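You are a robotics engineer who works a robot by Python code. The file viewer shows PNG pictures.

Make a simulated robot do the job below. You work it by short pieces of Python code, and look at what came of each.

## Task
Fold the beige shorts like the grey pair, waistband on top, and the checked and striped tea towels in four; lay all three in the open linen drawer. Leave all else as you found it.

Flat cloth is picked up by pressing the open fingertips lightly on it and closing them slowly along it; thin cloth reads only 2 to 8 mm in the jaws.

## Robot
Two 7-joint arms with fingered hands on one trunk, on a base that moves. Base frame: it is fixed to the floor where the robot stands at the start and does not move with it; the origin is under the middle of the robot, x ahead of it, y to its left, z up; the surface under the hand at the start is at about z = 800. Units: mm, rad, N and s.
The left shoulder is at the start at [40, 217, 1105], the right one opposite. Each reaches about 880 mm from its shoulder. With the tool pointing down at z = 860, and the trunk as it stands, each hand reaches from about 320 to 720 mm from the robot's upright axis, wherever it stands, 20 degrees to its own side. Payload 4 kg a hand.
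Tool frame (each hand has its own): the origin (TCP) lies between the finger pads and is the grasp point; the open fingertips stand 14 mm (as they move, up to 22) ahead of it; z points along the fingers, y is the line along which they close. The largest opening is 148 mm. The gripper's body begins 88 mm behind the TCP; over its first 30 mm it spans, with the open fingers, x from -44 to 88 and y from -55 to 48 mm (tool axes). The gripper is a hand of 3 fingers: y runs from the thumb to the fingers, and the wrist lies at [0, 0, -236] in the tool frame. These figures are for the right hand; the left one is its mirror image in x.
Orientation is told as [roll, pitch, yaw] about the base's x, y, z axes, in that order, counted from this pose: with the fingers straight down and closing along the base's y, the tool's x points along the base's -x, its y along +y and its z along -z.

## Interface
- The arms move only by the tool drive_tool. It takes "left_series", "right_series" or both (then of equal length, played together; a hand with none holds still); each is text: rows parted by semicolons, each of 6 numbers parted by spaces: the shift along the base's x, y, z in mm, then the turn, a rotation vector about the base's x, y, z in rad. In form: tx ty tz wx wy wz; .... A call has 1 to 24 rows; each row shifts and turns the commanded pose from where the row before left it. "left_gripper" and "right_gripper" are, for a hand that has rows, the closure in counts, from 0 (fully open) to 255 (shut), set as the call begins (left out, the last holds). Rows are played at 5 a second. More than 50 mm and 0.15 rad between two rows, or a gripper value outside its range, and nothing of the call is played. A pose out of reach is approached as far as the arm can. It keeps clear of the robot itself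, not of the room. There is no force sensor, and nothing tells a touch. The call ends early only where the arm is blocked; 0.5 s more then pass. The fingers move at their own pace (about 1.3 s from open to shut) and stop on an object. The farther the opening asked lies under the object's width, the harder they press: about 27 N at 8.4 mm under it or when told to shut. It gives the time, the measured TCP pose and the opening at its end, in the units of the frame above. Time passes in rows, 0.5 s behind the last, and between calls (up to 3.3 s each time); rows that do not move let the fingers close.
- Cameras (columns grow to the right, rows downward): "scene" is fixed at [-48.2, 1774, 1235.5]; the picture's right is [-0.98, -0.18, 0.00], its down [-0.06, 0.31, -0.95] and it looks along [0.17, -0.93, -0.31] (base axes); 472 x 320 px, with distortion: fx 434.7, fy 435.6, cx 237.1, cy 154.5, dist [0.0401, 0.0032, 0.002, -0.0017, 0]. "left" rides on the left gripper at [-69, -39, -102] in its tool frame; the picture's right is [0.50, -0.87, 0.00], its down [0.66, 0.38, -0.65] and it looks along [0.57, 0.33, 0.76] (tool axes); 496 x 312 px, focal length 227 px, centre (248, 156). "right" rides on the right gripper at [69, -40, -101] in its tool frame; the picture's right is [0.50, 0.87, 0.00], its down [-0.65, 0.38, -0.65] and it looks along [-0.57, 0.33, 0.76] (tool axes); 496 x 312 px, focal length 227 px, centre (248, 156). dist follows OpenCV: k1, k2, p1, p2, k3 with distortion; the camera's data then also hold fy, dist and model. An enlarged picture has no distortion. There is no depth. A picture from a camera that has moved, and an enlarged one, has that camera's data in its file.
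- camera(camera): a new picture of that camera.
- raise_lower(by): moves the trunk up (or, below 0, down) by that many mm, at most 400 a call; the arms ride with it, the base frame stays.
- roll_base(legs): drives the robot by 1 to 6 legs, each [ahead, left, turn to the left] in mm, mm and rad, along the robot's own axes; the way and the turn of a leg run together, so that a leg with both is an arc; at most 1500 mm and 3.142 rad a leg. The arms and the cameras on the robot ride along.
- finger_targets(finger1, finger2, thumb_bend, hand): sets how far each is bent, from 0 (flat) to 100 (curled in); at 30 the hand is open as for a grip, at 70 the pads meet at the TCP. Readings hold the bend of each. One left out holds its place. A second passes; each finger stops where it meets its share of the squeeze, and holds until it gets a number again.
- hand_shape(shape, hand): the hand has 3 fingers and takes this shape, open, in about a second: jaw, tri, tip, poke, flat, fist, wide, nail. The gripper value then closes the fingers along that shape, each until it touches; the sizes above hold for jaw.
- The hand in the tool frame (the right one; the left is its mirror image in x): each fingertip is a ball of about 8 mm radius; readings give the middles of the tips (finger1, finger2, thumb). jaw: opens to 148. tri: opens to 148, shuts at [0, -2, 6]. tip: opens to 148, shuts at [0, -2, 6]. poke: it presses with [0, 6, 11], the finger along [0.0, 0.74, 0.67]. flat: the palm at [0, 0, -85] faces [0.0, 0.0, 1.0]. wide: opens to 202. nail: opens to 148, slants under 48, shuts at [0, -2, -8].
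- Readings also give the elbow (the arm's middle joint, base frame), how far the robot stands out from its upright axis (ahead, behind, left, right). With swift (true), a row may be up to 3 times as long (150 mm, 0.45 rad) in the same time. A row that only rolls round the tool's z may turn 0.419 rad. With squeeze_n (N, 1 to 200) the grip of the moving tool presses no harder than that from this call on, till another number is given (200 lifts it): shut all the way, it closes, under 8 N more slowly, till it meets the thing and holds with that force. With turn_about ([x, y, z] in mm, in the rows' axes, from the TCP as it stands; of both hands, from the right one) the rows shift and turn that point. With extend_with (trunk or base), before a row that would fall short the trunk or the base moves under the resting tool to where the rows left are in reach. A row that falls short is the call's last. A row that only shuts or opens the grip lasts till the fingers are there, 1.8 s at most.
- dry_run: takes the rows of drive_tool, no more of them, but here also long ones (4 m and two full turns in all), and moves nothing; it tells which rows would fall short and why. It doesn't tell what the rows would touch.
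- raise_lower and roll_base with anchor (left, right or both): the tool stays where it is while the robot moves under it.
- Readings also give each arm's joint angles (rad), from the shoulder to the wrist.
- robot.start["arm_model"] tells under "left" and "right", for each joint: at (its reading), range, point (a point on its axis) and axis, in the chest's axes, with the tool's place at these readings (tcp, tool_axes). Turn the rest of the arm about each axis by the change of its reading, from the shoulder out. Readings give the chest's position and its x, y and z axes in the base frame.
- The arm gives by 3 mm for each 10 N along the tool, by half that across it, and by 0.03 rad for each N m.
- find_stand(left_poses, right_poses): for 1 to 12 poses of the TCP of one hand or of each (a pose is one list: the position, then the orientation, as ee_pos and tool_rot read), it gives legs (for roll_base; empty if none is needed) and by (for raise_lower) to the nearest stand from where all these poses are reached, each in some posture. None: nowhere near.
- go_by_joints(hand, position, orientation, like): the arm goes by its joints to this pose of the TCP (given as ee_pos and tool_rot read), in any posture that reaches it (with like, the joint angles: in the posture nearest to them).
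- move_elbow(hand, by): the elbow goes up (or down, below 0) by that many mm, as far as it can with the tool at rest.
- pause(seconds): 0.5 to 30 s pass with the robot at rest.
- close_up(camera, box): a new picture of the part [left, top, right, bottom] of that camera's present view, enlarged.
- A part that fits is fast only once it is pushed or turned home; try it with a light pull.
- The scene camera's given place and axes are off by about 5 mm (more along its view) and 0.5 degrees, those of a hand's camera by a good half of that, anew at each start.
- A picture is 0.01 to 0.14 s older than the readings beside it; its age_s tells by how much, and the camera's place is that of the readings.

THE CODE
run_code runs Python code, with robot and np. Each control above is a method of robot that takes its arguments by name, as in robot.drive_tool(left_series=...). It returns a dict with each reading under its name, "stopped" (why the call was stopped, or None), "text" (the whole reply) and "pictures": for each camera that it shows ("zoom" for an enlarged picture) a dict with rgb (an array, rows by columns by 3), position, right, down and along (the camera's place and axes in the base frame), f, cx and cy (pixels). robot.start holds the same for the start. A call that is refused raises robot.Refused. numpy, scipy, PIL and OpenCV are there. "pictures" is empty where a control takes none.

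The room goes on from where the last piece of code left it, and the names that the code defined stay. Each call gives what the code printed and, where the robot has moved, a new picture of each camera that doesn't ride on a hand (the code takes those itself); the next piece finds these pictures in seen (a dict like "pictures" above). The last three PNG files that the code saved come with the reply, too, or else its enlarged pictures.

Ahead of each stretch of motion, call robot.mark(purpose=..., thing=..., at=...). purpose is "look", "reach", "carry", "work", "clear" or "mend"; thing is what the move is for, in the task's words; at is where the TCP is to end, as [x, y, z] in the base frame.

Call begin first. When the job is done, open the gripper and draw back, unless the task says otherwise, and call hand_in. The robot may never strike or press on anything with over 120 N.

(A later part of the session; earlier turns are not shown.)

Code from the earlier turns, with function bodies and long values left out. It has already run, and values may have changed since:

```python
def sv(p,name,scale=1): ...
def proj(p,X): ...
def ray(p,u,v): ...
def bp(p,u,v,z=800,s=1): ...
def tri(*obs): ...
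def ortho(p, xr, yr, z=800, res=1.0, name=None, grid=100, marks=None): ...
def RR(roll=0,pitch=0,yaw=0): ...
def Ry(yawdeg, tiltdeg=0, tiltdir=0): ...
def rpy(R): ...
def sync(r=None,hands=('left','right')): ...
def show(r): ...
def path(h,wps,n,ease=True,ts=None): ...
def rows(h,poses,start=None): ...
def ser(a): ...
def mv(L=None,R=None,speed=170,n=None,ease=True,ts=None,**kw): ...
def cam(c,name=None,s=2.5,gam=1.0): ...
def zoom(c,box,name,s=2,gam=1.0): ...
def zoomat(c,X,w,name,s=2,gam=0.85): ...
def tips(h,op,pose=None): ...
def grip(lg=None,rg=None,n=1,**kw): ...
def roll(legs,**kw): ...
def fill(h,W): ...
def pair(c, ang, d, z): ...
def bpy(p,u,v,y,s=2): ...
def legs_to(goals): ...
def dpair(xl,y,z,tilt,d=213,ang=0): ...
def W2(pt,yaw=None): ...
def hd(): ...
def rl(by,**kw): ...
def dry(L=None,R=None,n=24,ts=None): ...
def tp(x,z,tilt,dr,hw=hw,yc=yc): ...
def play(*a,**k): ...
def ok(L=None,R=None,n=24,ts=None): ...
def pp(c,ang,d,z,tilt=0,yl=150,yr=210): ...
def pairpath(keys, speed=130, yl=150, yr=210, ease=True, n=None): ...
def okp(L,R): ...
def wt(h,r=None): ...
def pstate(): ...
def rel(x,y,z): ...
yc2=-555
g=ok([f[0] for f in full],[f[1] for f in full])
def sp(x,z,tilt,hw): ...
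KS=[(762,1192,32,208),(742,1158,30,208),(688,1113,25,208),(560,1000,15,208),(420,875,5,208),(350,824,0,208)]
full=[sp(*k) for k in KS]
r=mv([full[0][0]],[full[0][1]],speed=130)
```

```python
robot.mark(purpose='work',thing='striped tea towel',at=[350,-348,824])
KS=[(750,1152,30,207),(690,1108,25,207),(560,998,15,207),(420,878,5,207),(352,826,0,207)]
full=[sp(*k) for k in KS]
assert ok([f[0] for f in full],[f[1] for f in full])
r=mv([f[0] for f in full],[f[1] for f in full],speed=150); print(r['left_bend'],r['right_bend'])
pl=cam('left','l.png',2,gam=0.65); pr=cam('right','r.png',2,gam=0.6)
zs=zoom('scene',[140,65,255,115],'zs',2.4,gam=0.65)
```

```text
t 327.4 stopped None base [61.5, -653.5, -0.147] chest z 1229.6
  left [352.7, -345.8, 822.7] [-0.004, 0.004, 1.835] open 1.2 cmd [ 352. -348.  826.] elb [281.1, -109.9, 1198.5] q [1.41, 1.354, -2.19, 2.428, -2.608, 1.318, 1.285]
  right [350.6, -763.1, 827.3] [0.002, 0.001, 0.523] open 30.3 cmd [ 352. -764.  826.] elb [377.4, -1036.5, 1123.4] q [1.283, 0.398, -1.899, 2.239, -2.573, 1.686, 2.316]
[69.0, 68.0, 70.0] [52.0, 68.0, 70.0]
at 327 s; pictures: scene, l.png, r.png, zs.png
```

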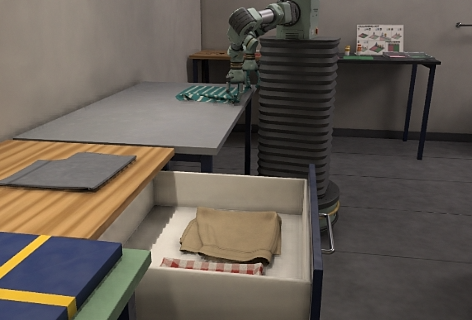

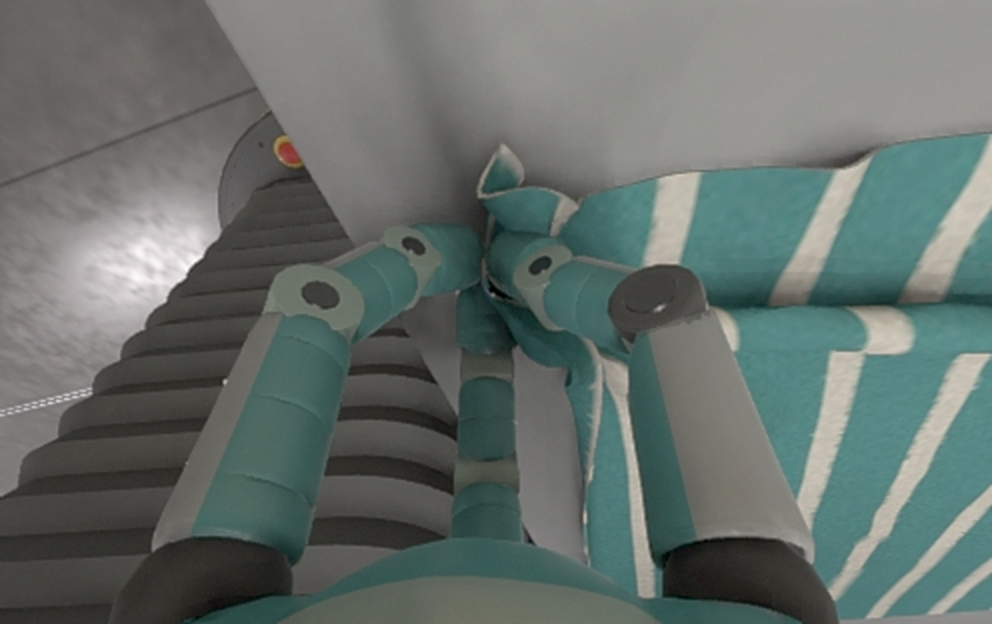

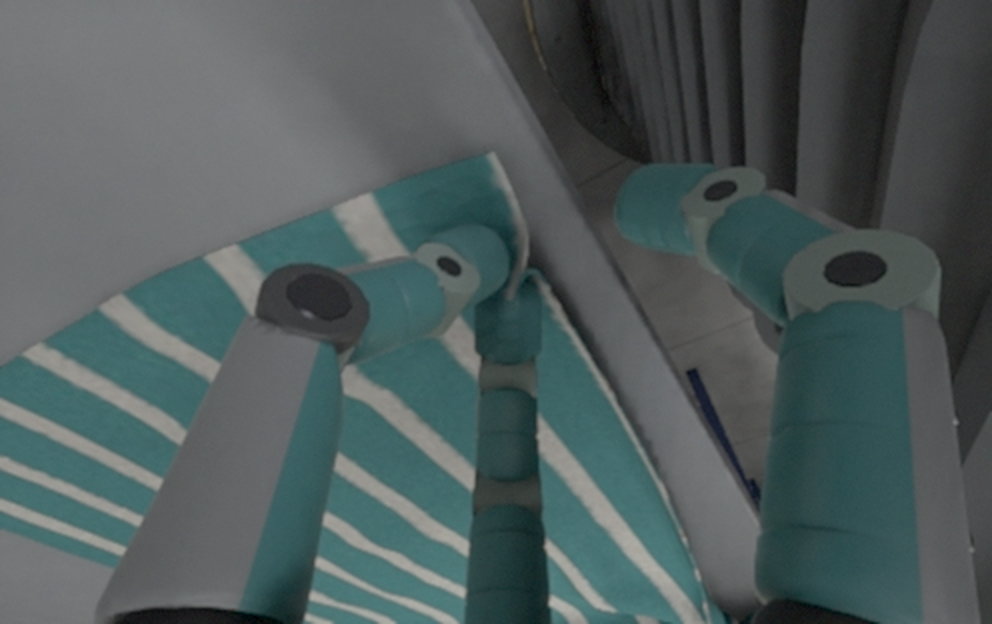

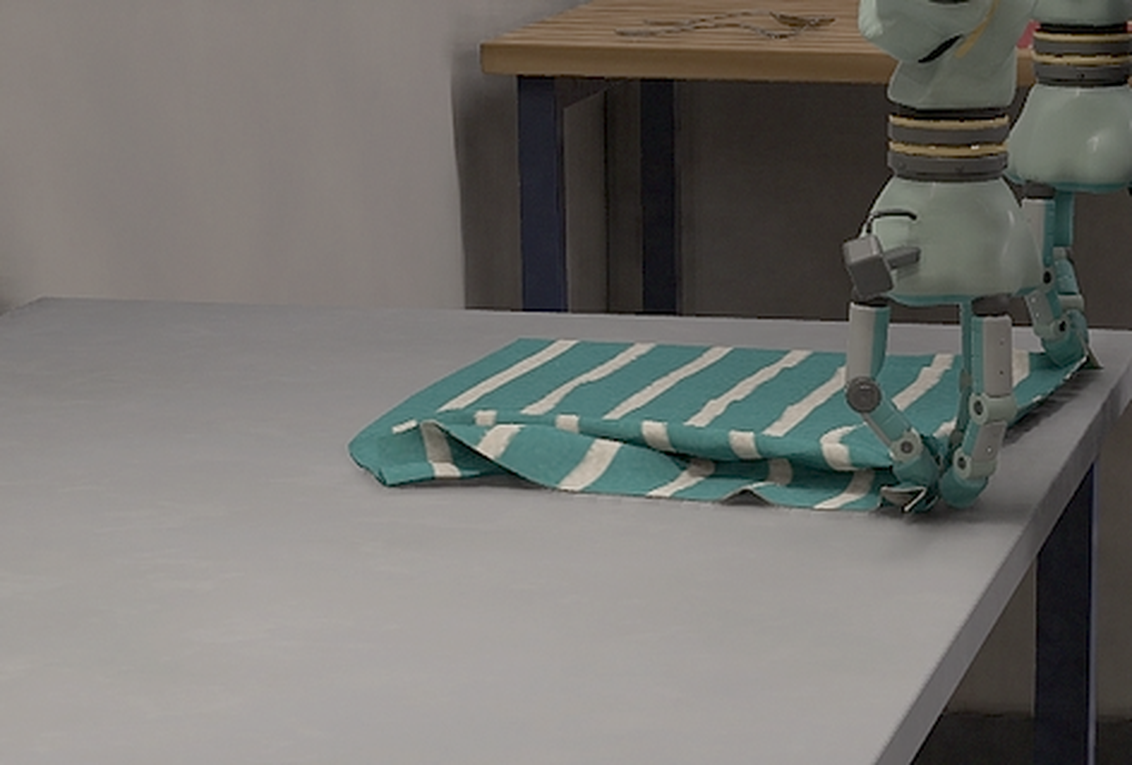

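```python
robot.mark(purpose='clear',thing='striped tea towel',at=[360,-345,880])
L=[((352,-347,827),None),((352,-345,832),None),((356,-340,880),None)]
R=[((352,-764,826),None),((352,-764,830),None),((358,-764,880),None)]
assert ok(L,R)
mv(L,R,n=6,ease=False,ts=[2,3.5,6],lg=140,rg=134)
robot.mark(purpose='reach',thing='striped tea towel',at=[700,-550,935])
L=[((520,-400,930),Ry(40)),((700,-545,940),Ry(-30))]
R=[((400,-700,925),Ry(120)),((400,-575,940),Ry(210))]
g=ok(L,R); print(g)
if g:
    mv(L,R,speed=200,lg=134)
    pl=cam('left','l.png',2,gam=0.65); pr=cam('right','r.png',2,gam=0.6)
    zs=zoom('scene',[165,75,255,115],'zs',2.4,gam=0.65)
```

```text
t 329.8 stopped None base [61.5, -653.5, -0.147] chest z 1231.7
  left [355.3, -340.1, 879.7] [-0.004, 0.006, 1.835] open 67.1 cmd [ 356. -340.  880.] elb [249.8, -97.2, 1213.1] q [1.555, 1.459, -2.107, 2.515, -2.473, 1.489, 1.114]
  right [356.9, -762.2, 880.5] [0.0, 0.001, 0.523] open 69.7 cmd [ 358. -764.  880.] elb [389.3, -1036.1, 1163.6] q [1.393, 0.4, -1.827, 2.299, -2.447, 1.731, 2.314]
True
t 337.1 stopped None base [61.5, -653.5, -0.147] chest z 1232.9
  left [698.7, -543.8, 939.2] [-0.002, 0.001, -0.522] open 70.5 cmd [ 700. -545.  940.] elb [489.8, -371.6, 1261.0] q [1.691, 0.421, -2.035, 1.154, -1.717, 1.473, -1.71]
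  right [403.3, -573.9, 938.6] [-0.001, -0.006, -2.622] open 69.7 cmd [ 400. -575.  940.] elb [425.7, -822.7, 1301.8] q [1.799, -0.208, -1.963, 1.812, -1.803, 1.295, -0.658]
at 337 s; pictures: scene, l.png, r.png, zs.png
```

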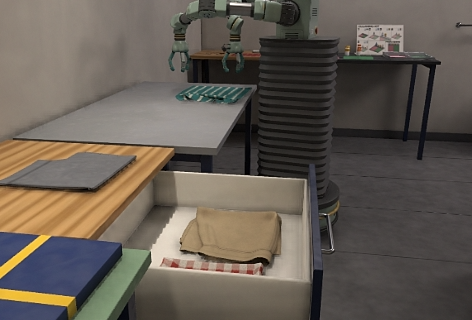

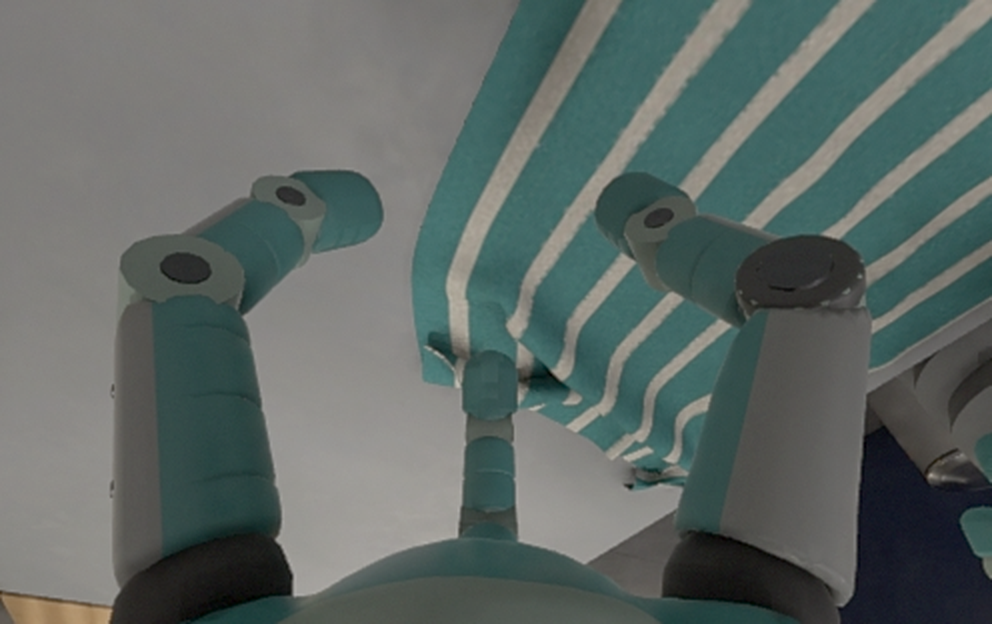

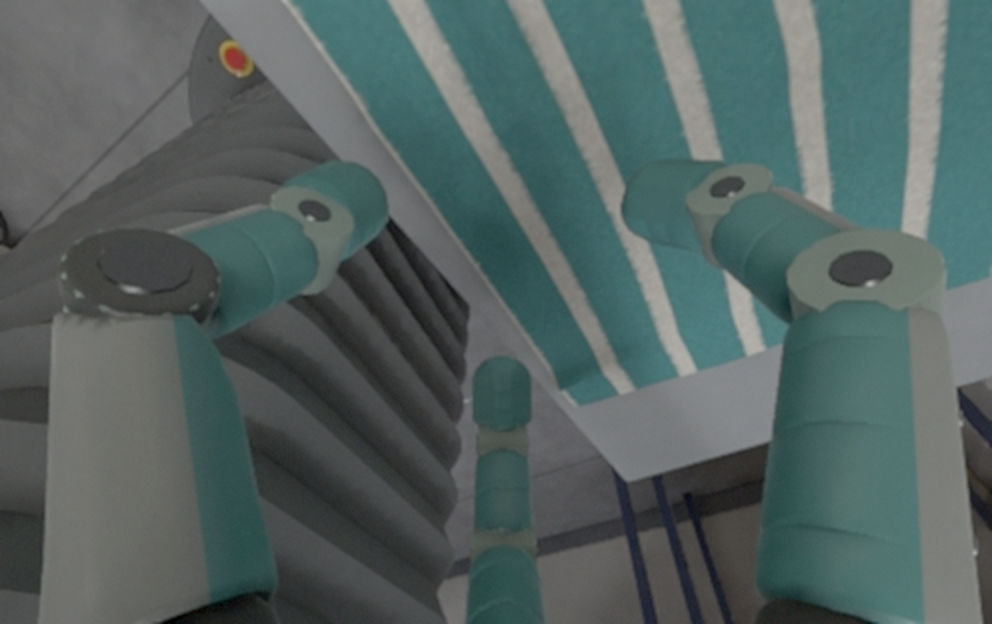

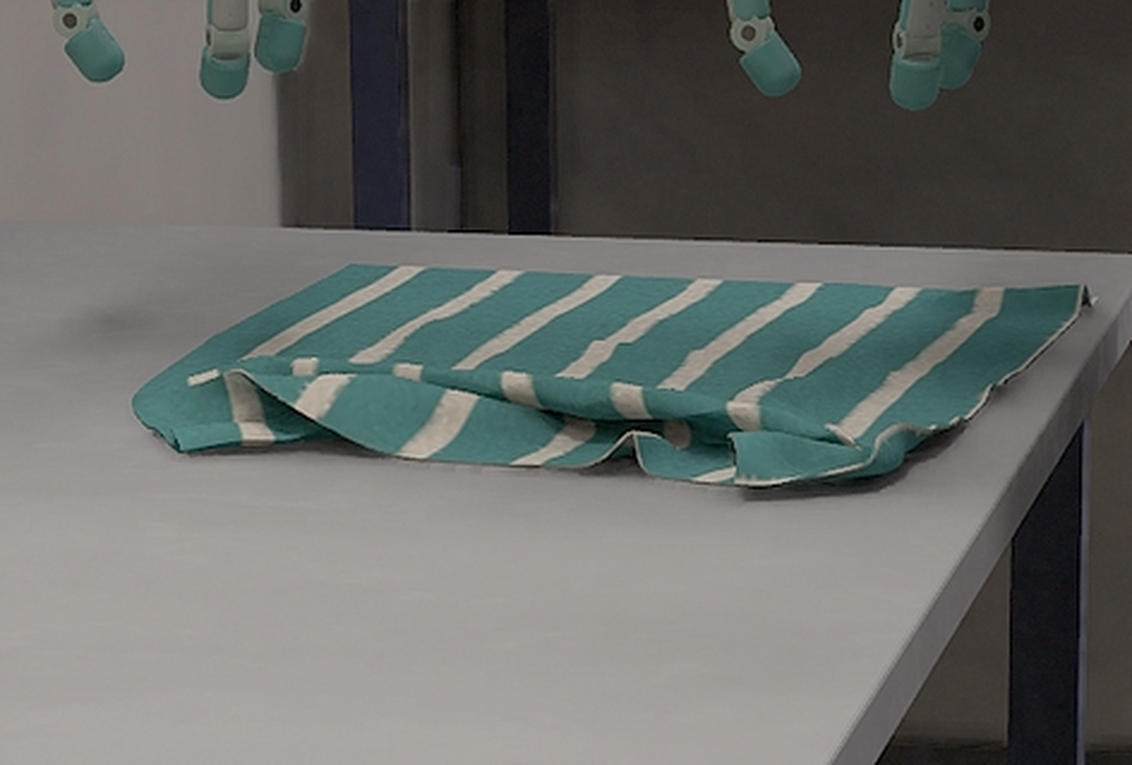

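```python
def gam(p,g):
    q=dict(p); q['rgb']=np.clip((np.asarray(p['rgb'])/255.)**g*255,0,255); return q
ortho(gam(pl,.65),(280,780),(-860,-260),802,0.65,'ol.png',50)
ortho(gam(pr,.6),(280,780),(-860,-260),802,0.65,'or.png',50)
zl=zoom('left',[200,130,360,255],'zl',2.4,gam=0.6)
```

```text
at 337 s; pictures: ol.png, or.png, zl.png
```

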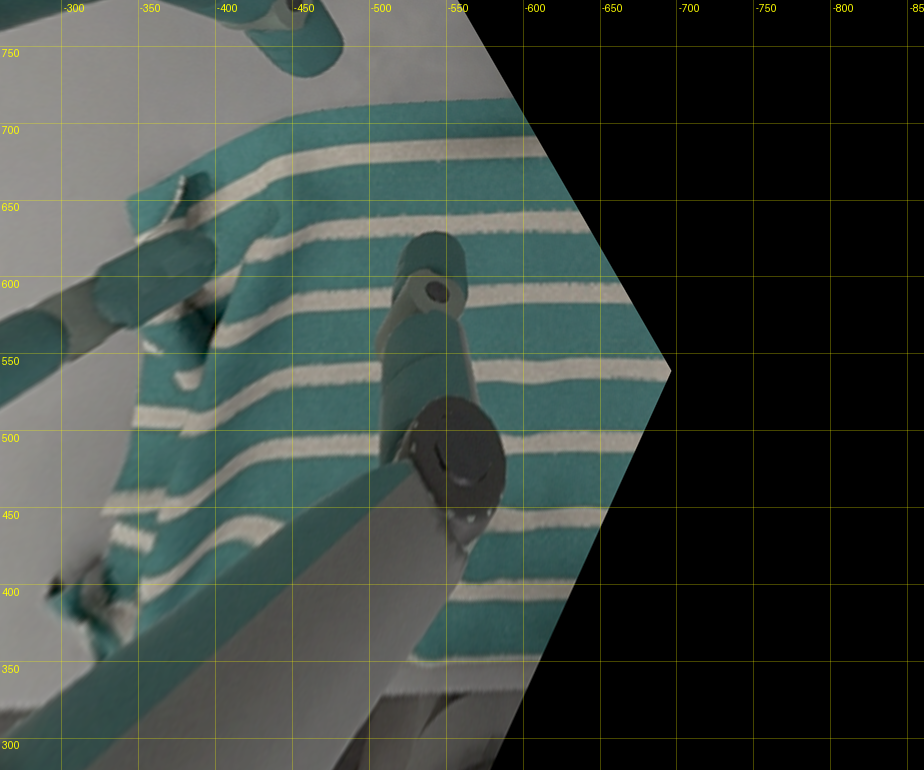

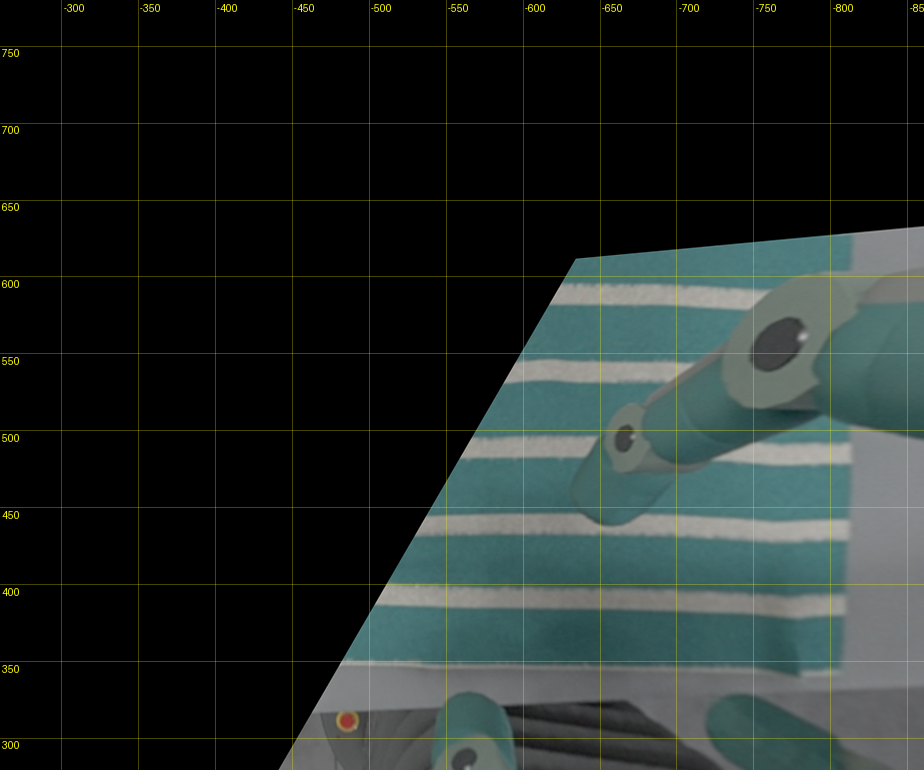

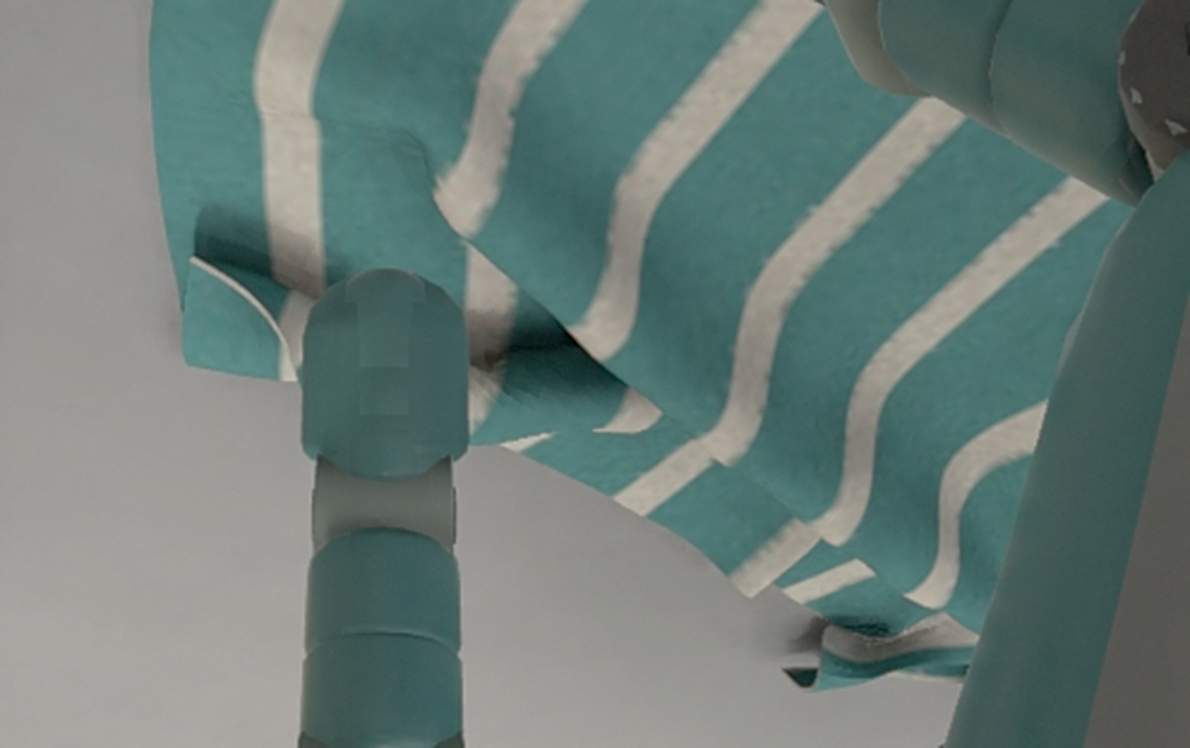

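```python
tip=tri((zl,192,258,2.4),(zs,190,382,2.4)); fb=tri((zl,188,362,2.4),(zs,183,452,2.4)); print(tip,fb)
pts=[bp(pl,u,v,802,2) for u,v in((518,0),(470,110),(432,195),(414,255))]+[bp(zl,u,v,802,2.4) for u,v in((152,100),(165,220),(183,320))]
print(np.round(pts))
print('far right corner (scene)',bp(zs,350,264,802,2.4),'near right',bp(zs,1097,300,802,2.4),bp(pr,578,405,802,2))
print([np.round(bp(pr,u,v,802,2)) for u,v in((636,390),(697,372),(765,350),(960,287),(990,279))])
P_=np.array(pts+[fb[0],tip[0]]); print(np.linalg.norm(np.diff(P_,axis=0),axis=1).round(), np.linalg.norm(np.diff(P_,axis=0),axis=1).sum()+815+pts[0][1])
```

```text
(array([ 664.79103714, -397.31307121,  819.45363601]), [5.8, 5.8]) (array([ 647.2480373 , -341.94130851,  801.33397363]), [2.3, 2.3])
[[ 718. -593.  802.]
 [ 714. -543.  802.]
 [ 712. -491.  802.]
 [ 704. -449.  802.]
 [ 693. -420.  802.]
 [ 676. -387.  802.]
 [ 658. -357.  802.]]
far right corner (scene) [ 708.50782393 -808.58237055  802.        ] near right [ 333.46978589 -771.65479806  802.        ] [ 345.45740147 -804.70851978  802.        ]
[array([ 394., -810.,  802.]), array([ 442., -813.,  802.]), array([ 492., -813.,  802.]), array([ 612., -815.,  802.]), array([ 628., -817.,  802.])]
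[51. 51. 43. 31. 37. 36. 18. 61.] 549.3853871167166
at 337 s; pictures: none, as the robot has not moved
```

```python
ym=-545
robot.mark(purpose='reach',thing='striped tea towel',at=[712,ym,814])
L=[((713,ym-1,870),None),((713,ym-1,832),None)]
R=[((393,ym-1,870),None),((393,ym-1,832),None)]
assert ok(L+[((713,ym,813),None)],R+[((393,ym,813),None)])
r=robot.finger_targets(hand='right',finger1=5); print(r['right_bend'],r['right_fingertips'])
r=mv(L,R,speed=140); print(np.round(wt('left'),1),np.round(wt('right'),1))
pl=cam('left'); pr=cam('right')
ortho(gam(pl,.65),(560,780),(-680,-400),802,0.35,'ol.png',50,marks=wt('left'))
ortho(gam(pr,.6),(300,520),(-860,-460),802,0.45,'or.png',50,marks=wt('right'));
```

```text
[16.0, 51.0, 51.0] [[84.7, 48.4, -5.1], [-36.6, 20.7, 5.9], [0.3, -42.8, 6.2]]
t 339.9 stopped None base [61.5, -653.5, -0.147] chest z 1235.1
  left [713.0, -545.8, 828.9] [-0.002, 0.001, -0.522] open 70.5 cmd [ 713. -546.  832.] elb [492.7, -414.1, 1178.2] q [1.452, 0.318, -2.018, 0.871, -1.71, 1.33, -1.791]
  right [392.5, -544.5, 830.5] [0.001, -0.006, -2.622] open 122.4 cmd [ 393. -546.  832.] elb [422.2, -785.5, 1200.4] q [1.513, -0.309, -2.08, 1.635, -2.025, 1.281, -0.614]
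[[ 755.7 -545.8  823. ]
 [ 691.7 -508.3  822.9]
 [ 691.1 -582.9  823.2]] [[ 502.2 -545.1  840.3]
 [ 371.  -580.7  824.8]
 [ 371.5 -507.2  824.3]]
at 340 s; pictures: scene, ol.png, or.png
```

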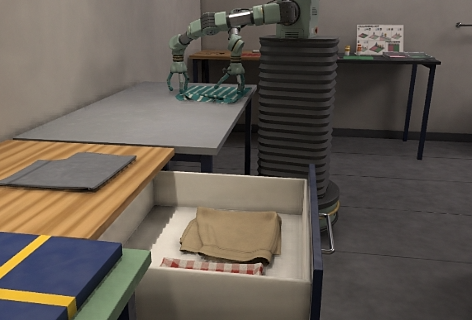

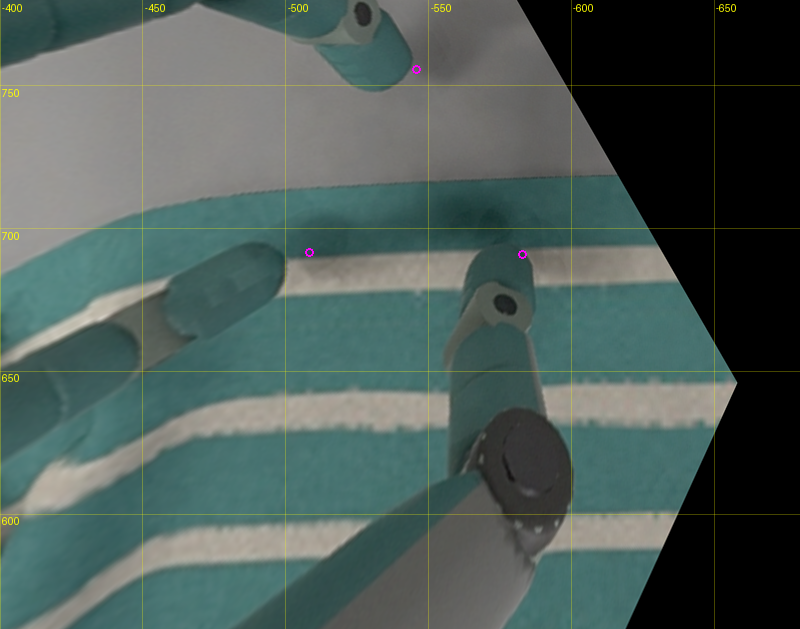

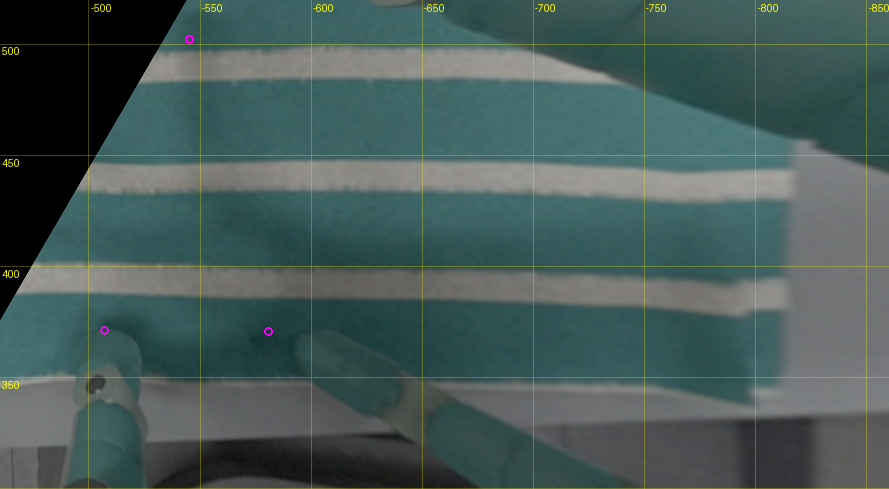

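```python
r=mv([((713,-546.5,815),None)],[((394.5,-547.5,814.2),None)],n=3)
robot.mark(purpose='work',thing='striped tea towel',at=[394,ym,814])
r=robot.finger_targets(hand='right',finger2=71,thumb_bend=71); show(r); print(r['right_bend'],r['right_fingertips'])
pl=cam('left','l.png',2,gam=0.65); pr=cam('right','r.png',2,gam=0.6)
zs=zoom('scene',[165,75,255,115],'zs',2.4,gam=0.65)
```

```text
t 340.9 stopped None base [61.5, -653.4, -0.147] chest z 1232.5
  left [714.1, -545.0, 815.8] [0.0, 0.001, -0.522] open 71.0 cmd [ 713.  -546.5  815. ] elb [490.7, -413.7, 1171.2] q [1.428, 0.298, -2.016, 0.826, -1.707, 1.323, -1.81]
  right [393.5, -547.3, 816.0] [-0.002, -0.006, -2.622] open 122.4 cmd [ 394.5 -547.5  814.2] elb [418.4, -794.5, 1178.4] q [1.454, -0.288, -2.063, 1.613, -2.087, 1.323, -0.648]
t 342.2 stopped None base [61.5, -653.5, -0.147] chest z 1232.4
  left [714.0, -544.6, 816.0] [0.001, 0.008, -0.52] open 70.1 cmd [ 713.  -546.5  815. ] elb [489.6, -416.4, 1166.8] q [1.428, 0.293, -2.018, 0.817, -1.705, 1.33, -1.815]
  right [393.9, -547.6, 816.3] [0.005, -0.008, -2.624] open 99.3 cmd [ 394.5 -547.5  814.2] elb [423.0, -794.4, 1177.1] q [1.456, -0.291, -2.063, 1.606, -2.08, 1.326, -0.656]
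[5.0, 68.0, 70.0] [[94.9, 55.0, -10.3], [-10.2, 4.8, 6.3], [0.1, -7.4, 5.2]]
at 342 s; pictures: scene, l.png, r.png, zs.png
```

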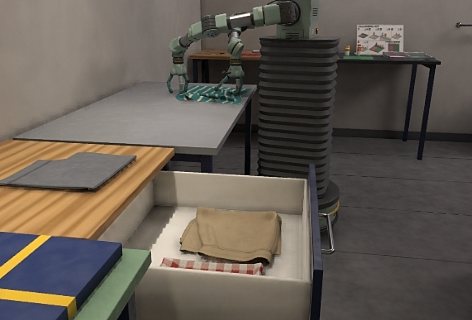

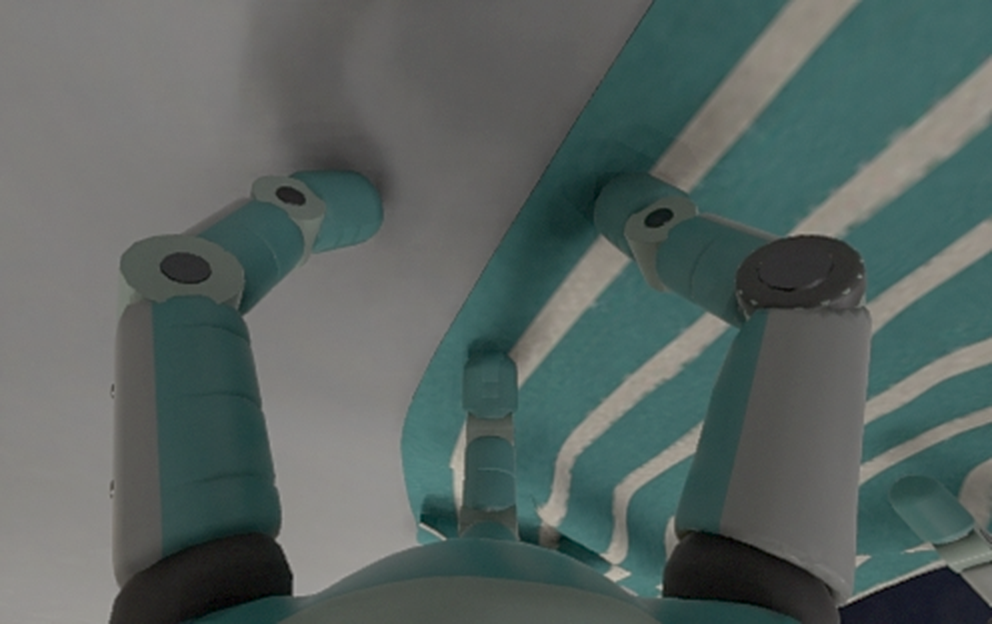

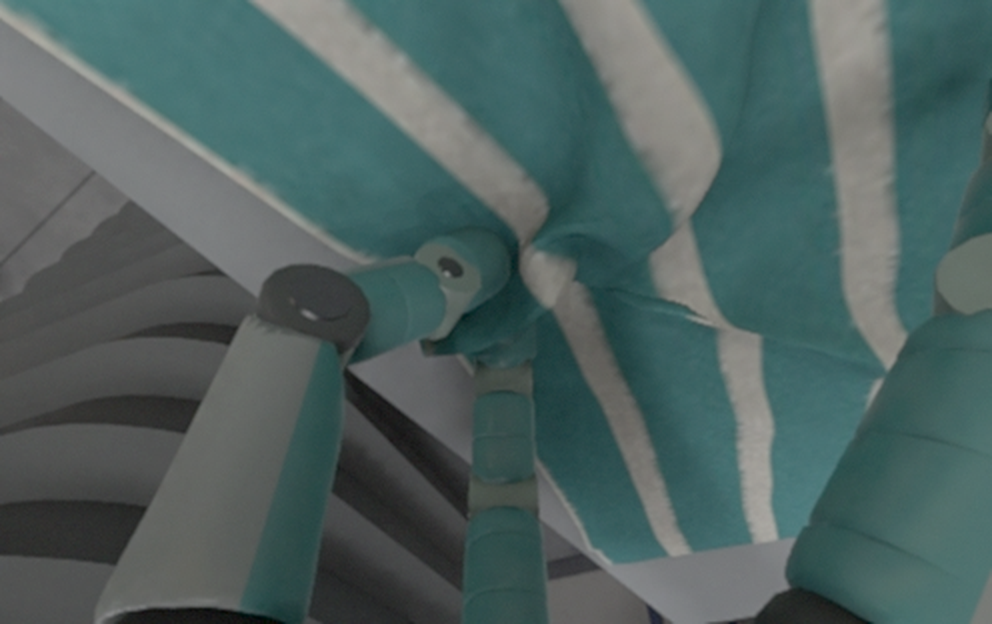

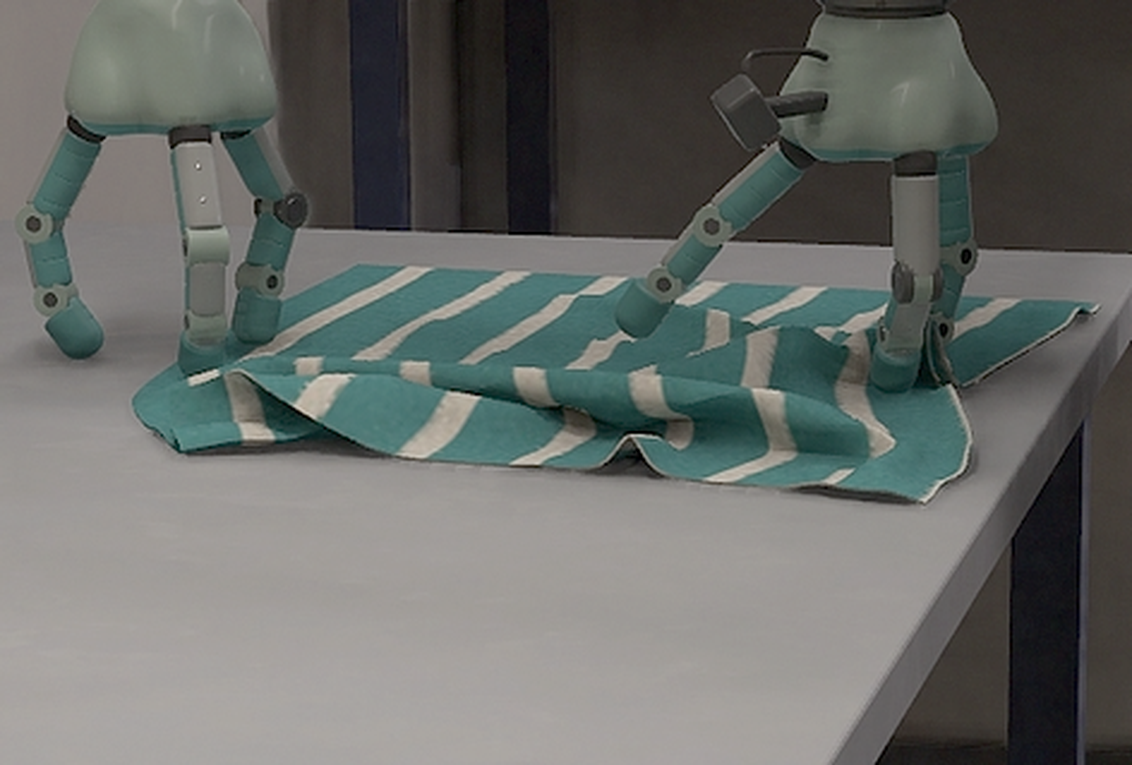

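```python
r=robot.finger_targets(hand='left',finger1=48,finger2=71,thumb_bend=71); show(r); print(r['left_bend'],r['left_fingertips'])
if min(r['left_bend'][1:])<66:
    r=mv([((713,-546.5,819.5),None)],None,n=2); print(r['left_bend'],r['left_fingertips'])
t=np.array(r['left_fingertips']); print(np.linalg.norm(t[1]-t[2]))
pl=cam('left','l.png',2,gam=0.65); pr=cam('right','r.png',2,gam=0.6)
zs=zoom('scene',[165,75,255,115],'zs',2.4,gam=0.65)
```

```text
t 343.5 stopped None base [61.5, -653.4, -0.147] chest z 1231.4
  left [714.1, -546.4, 816.1] [0.001, 0.002, -0.521] open 37.5 cmd [ 713.  -546.5  815. ] elb [489.9, -417.2, 1169.7] q [1.428, 0.295, -2.016, 0.82, -1.705, 1.328, -1.815]
  right [394.0, -547.6, 816.5] [0.003, -0.006, -2.624] open 99.9 cmd [ 394.5 -547.5  814.2] elb [423.0, -794.4, 1177.1] q [1.456, -0.29, -2.063, 1.607, -2.082, 1.326, -0.654]
[48.0, 67.0, 69.0] [[-42.2, 23.7, 5.4], [10.6, 6.8, 6.3], [0.2, -7.6, 4.8]]
17.826104453862037
at 344 s; pictures: scene, l.png, r.png, zs.png
```

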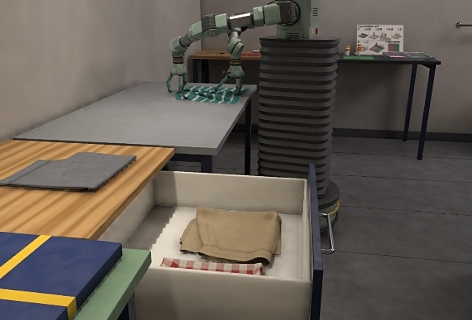

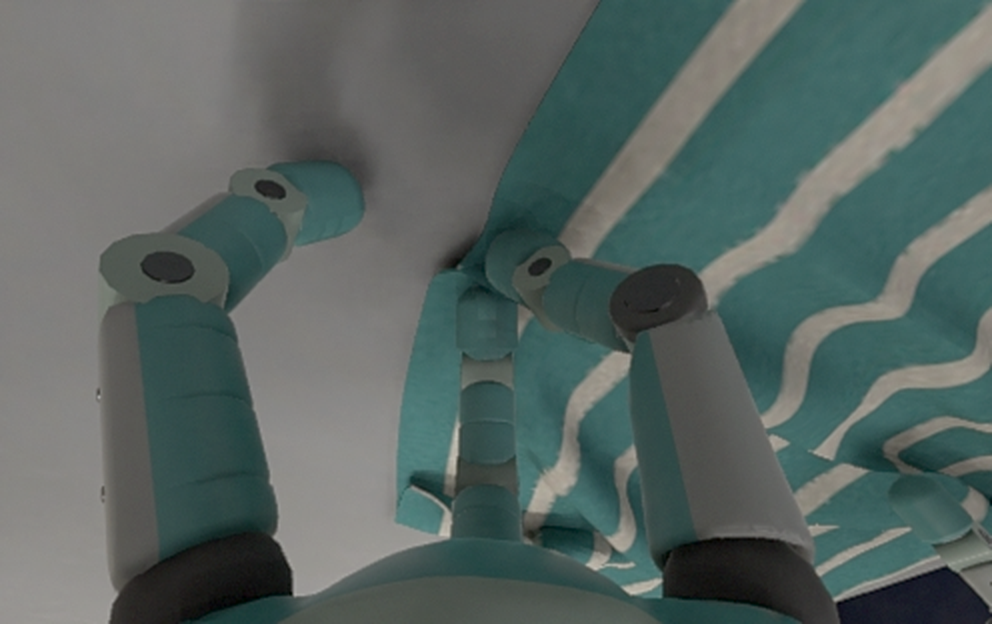

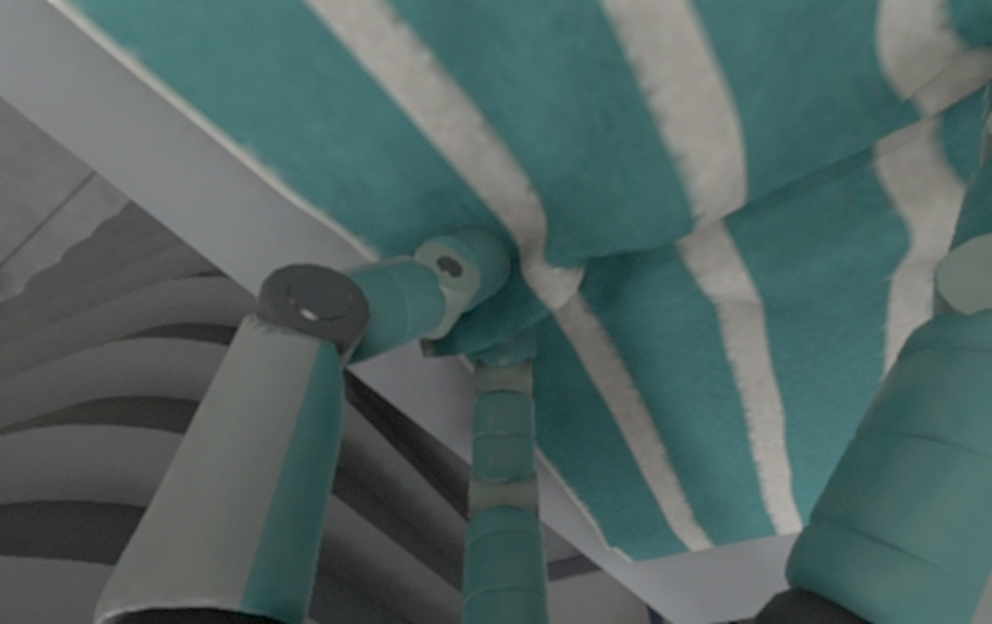

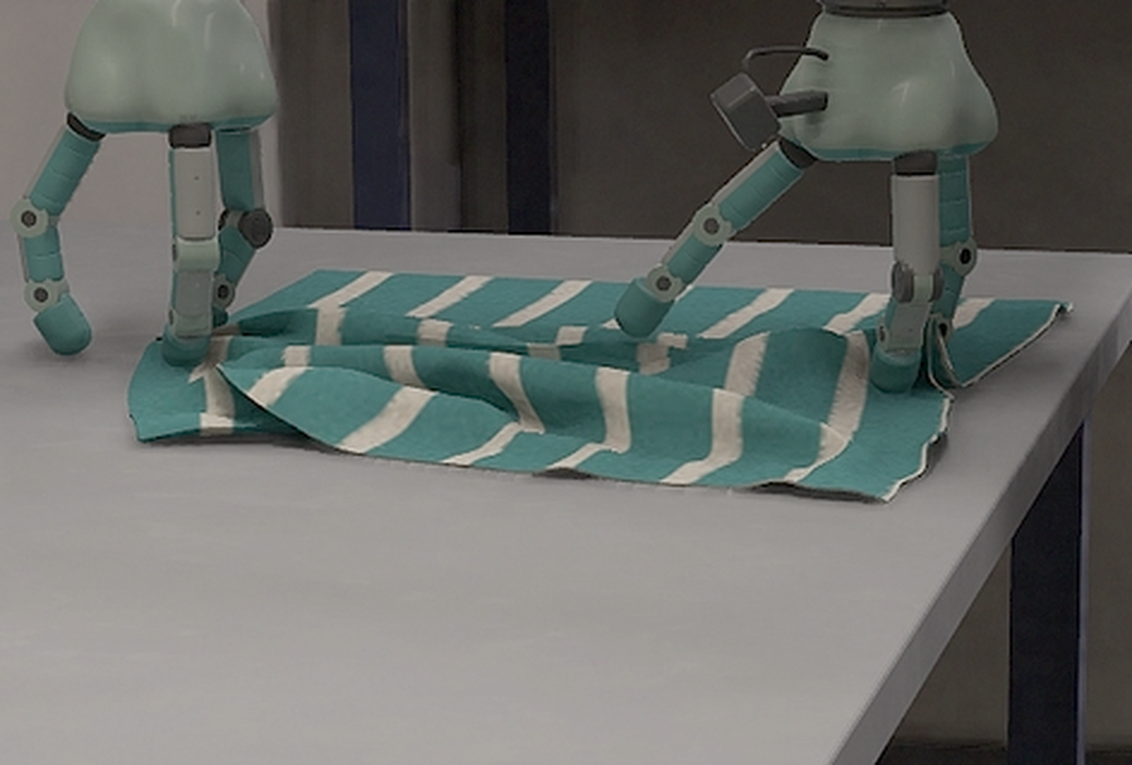

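```python
zl=zoom('left',[190,90,320,200],'zl',2.4,gam=0.5)
zs=zoom('scene',[170,90,196,110],'zs',2.4,gam=0.55)
ortho(gam(pl,.6),(520,780),(-680,-340),803,0.35,'ol.png',50,marks=wt('left'));
```

```text
at 344 s; pictures: zl.png, zs.png, ol.png
```

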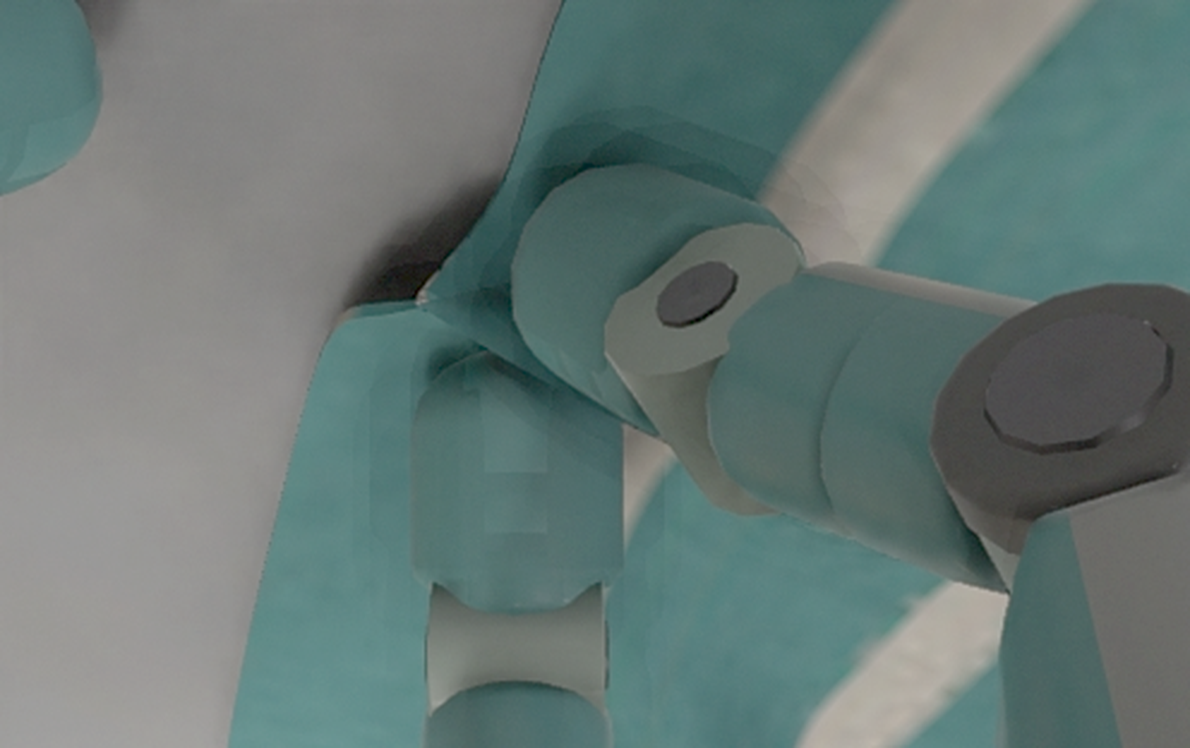

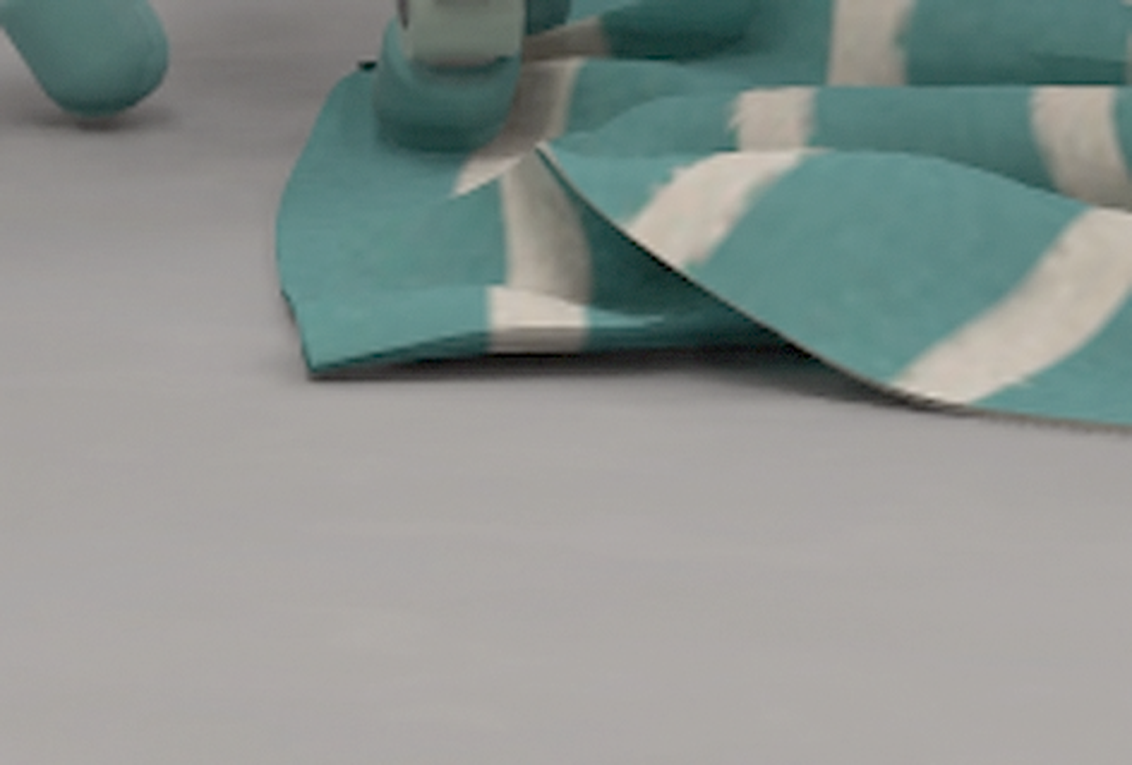

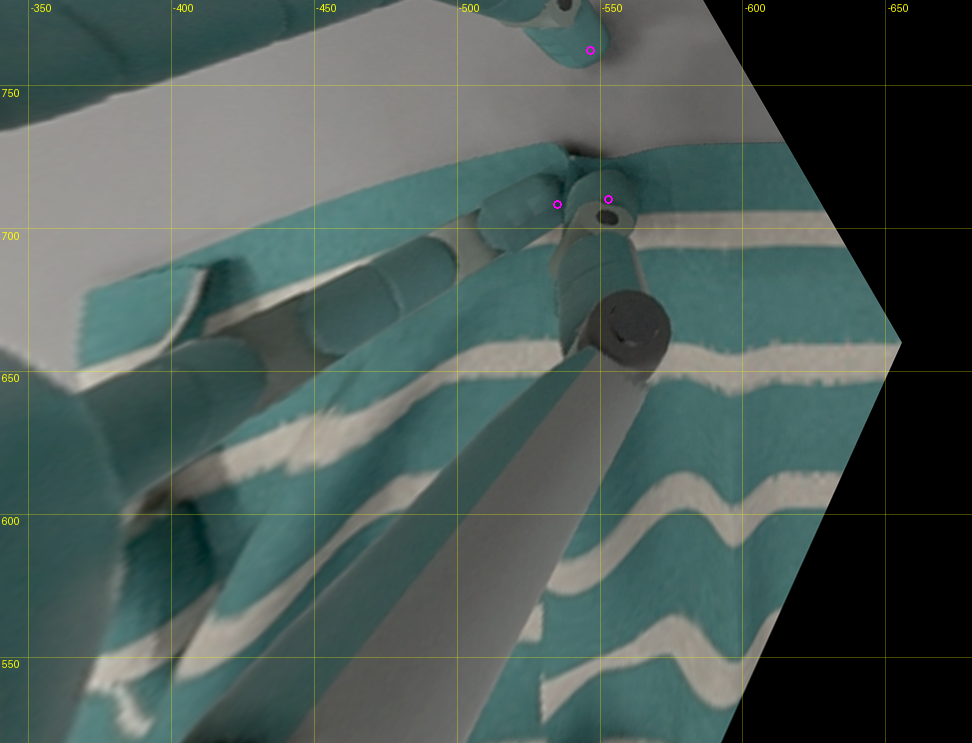

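```python
L=[((713,-546.5,865),None)]; R=[((394.5,-547.5,863),None)]
assert ok(L,R)
r=mv(L,R,speed=90); print(r['left_bend'],r['right_bend'])
pl=cam('left','l.png',2,gam=0.6); pr=cam('right')
zl=zoom('left',[190,90,320,200],'zl',2.2,gam=0.5)
zs=zoom('scene',[165,75,255,115],'zs',2.4,gam=0.65)
```

```text
t 344.9 stopped None base [61.5, -653.5, -0.147] chest z 1232.3
  left [713.0, -544.7, 863.0] [-0.001, 0.003, -0.522] open 37.9 cmd [ 713.  -546.5  865. ] elb [495.7, -394.6, 1203.1] q [1.531, 0.351, -2.025, 0.96, -1.716, 1.381, -1.768]
  right [394.8, -545.7, 861.6] [0.0, -0.005, -2.62] open 100.0 cmd [ 394.5 -547.5  863. ] elb [426.6, -799.0, 1213.3] q [1.553, -0.276, -1.991, 1.686, -2.03, 1.372, -0.648]
[48.0, 68.0, 69.0] [5.0, 68.0, 70.0]
at 345 s; pictures: scene, l.png, zl.png, zs.png
```

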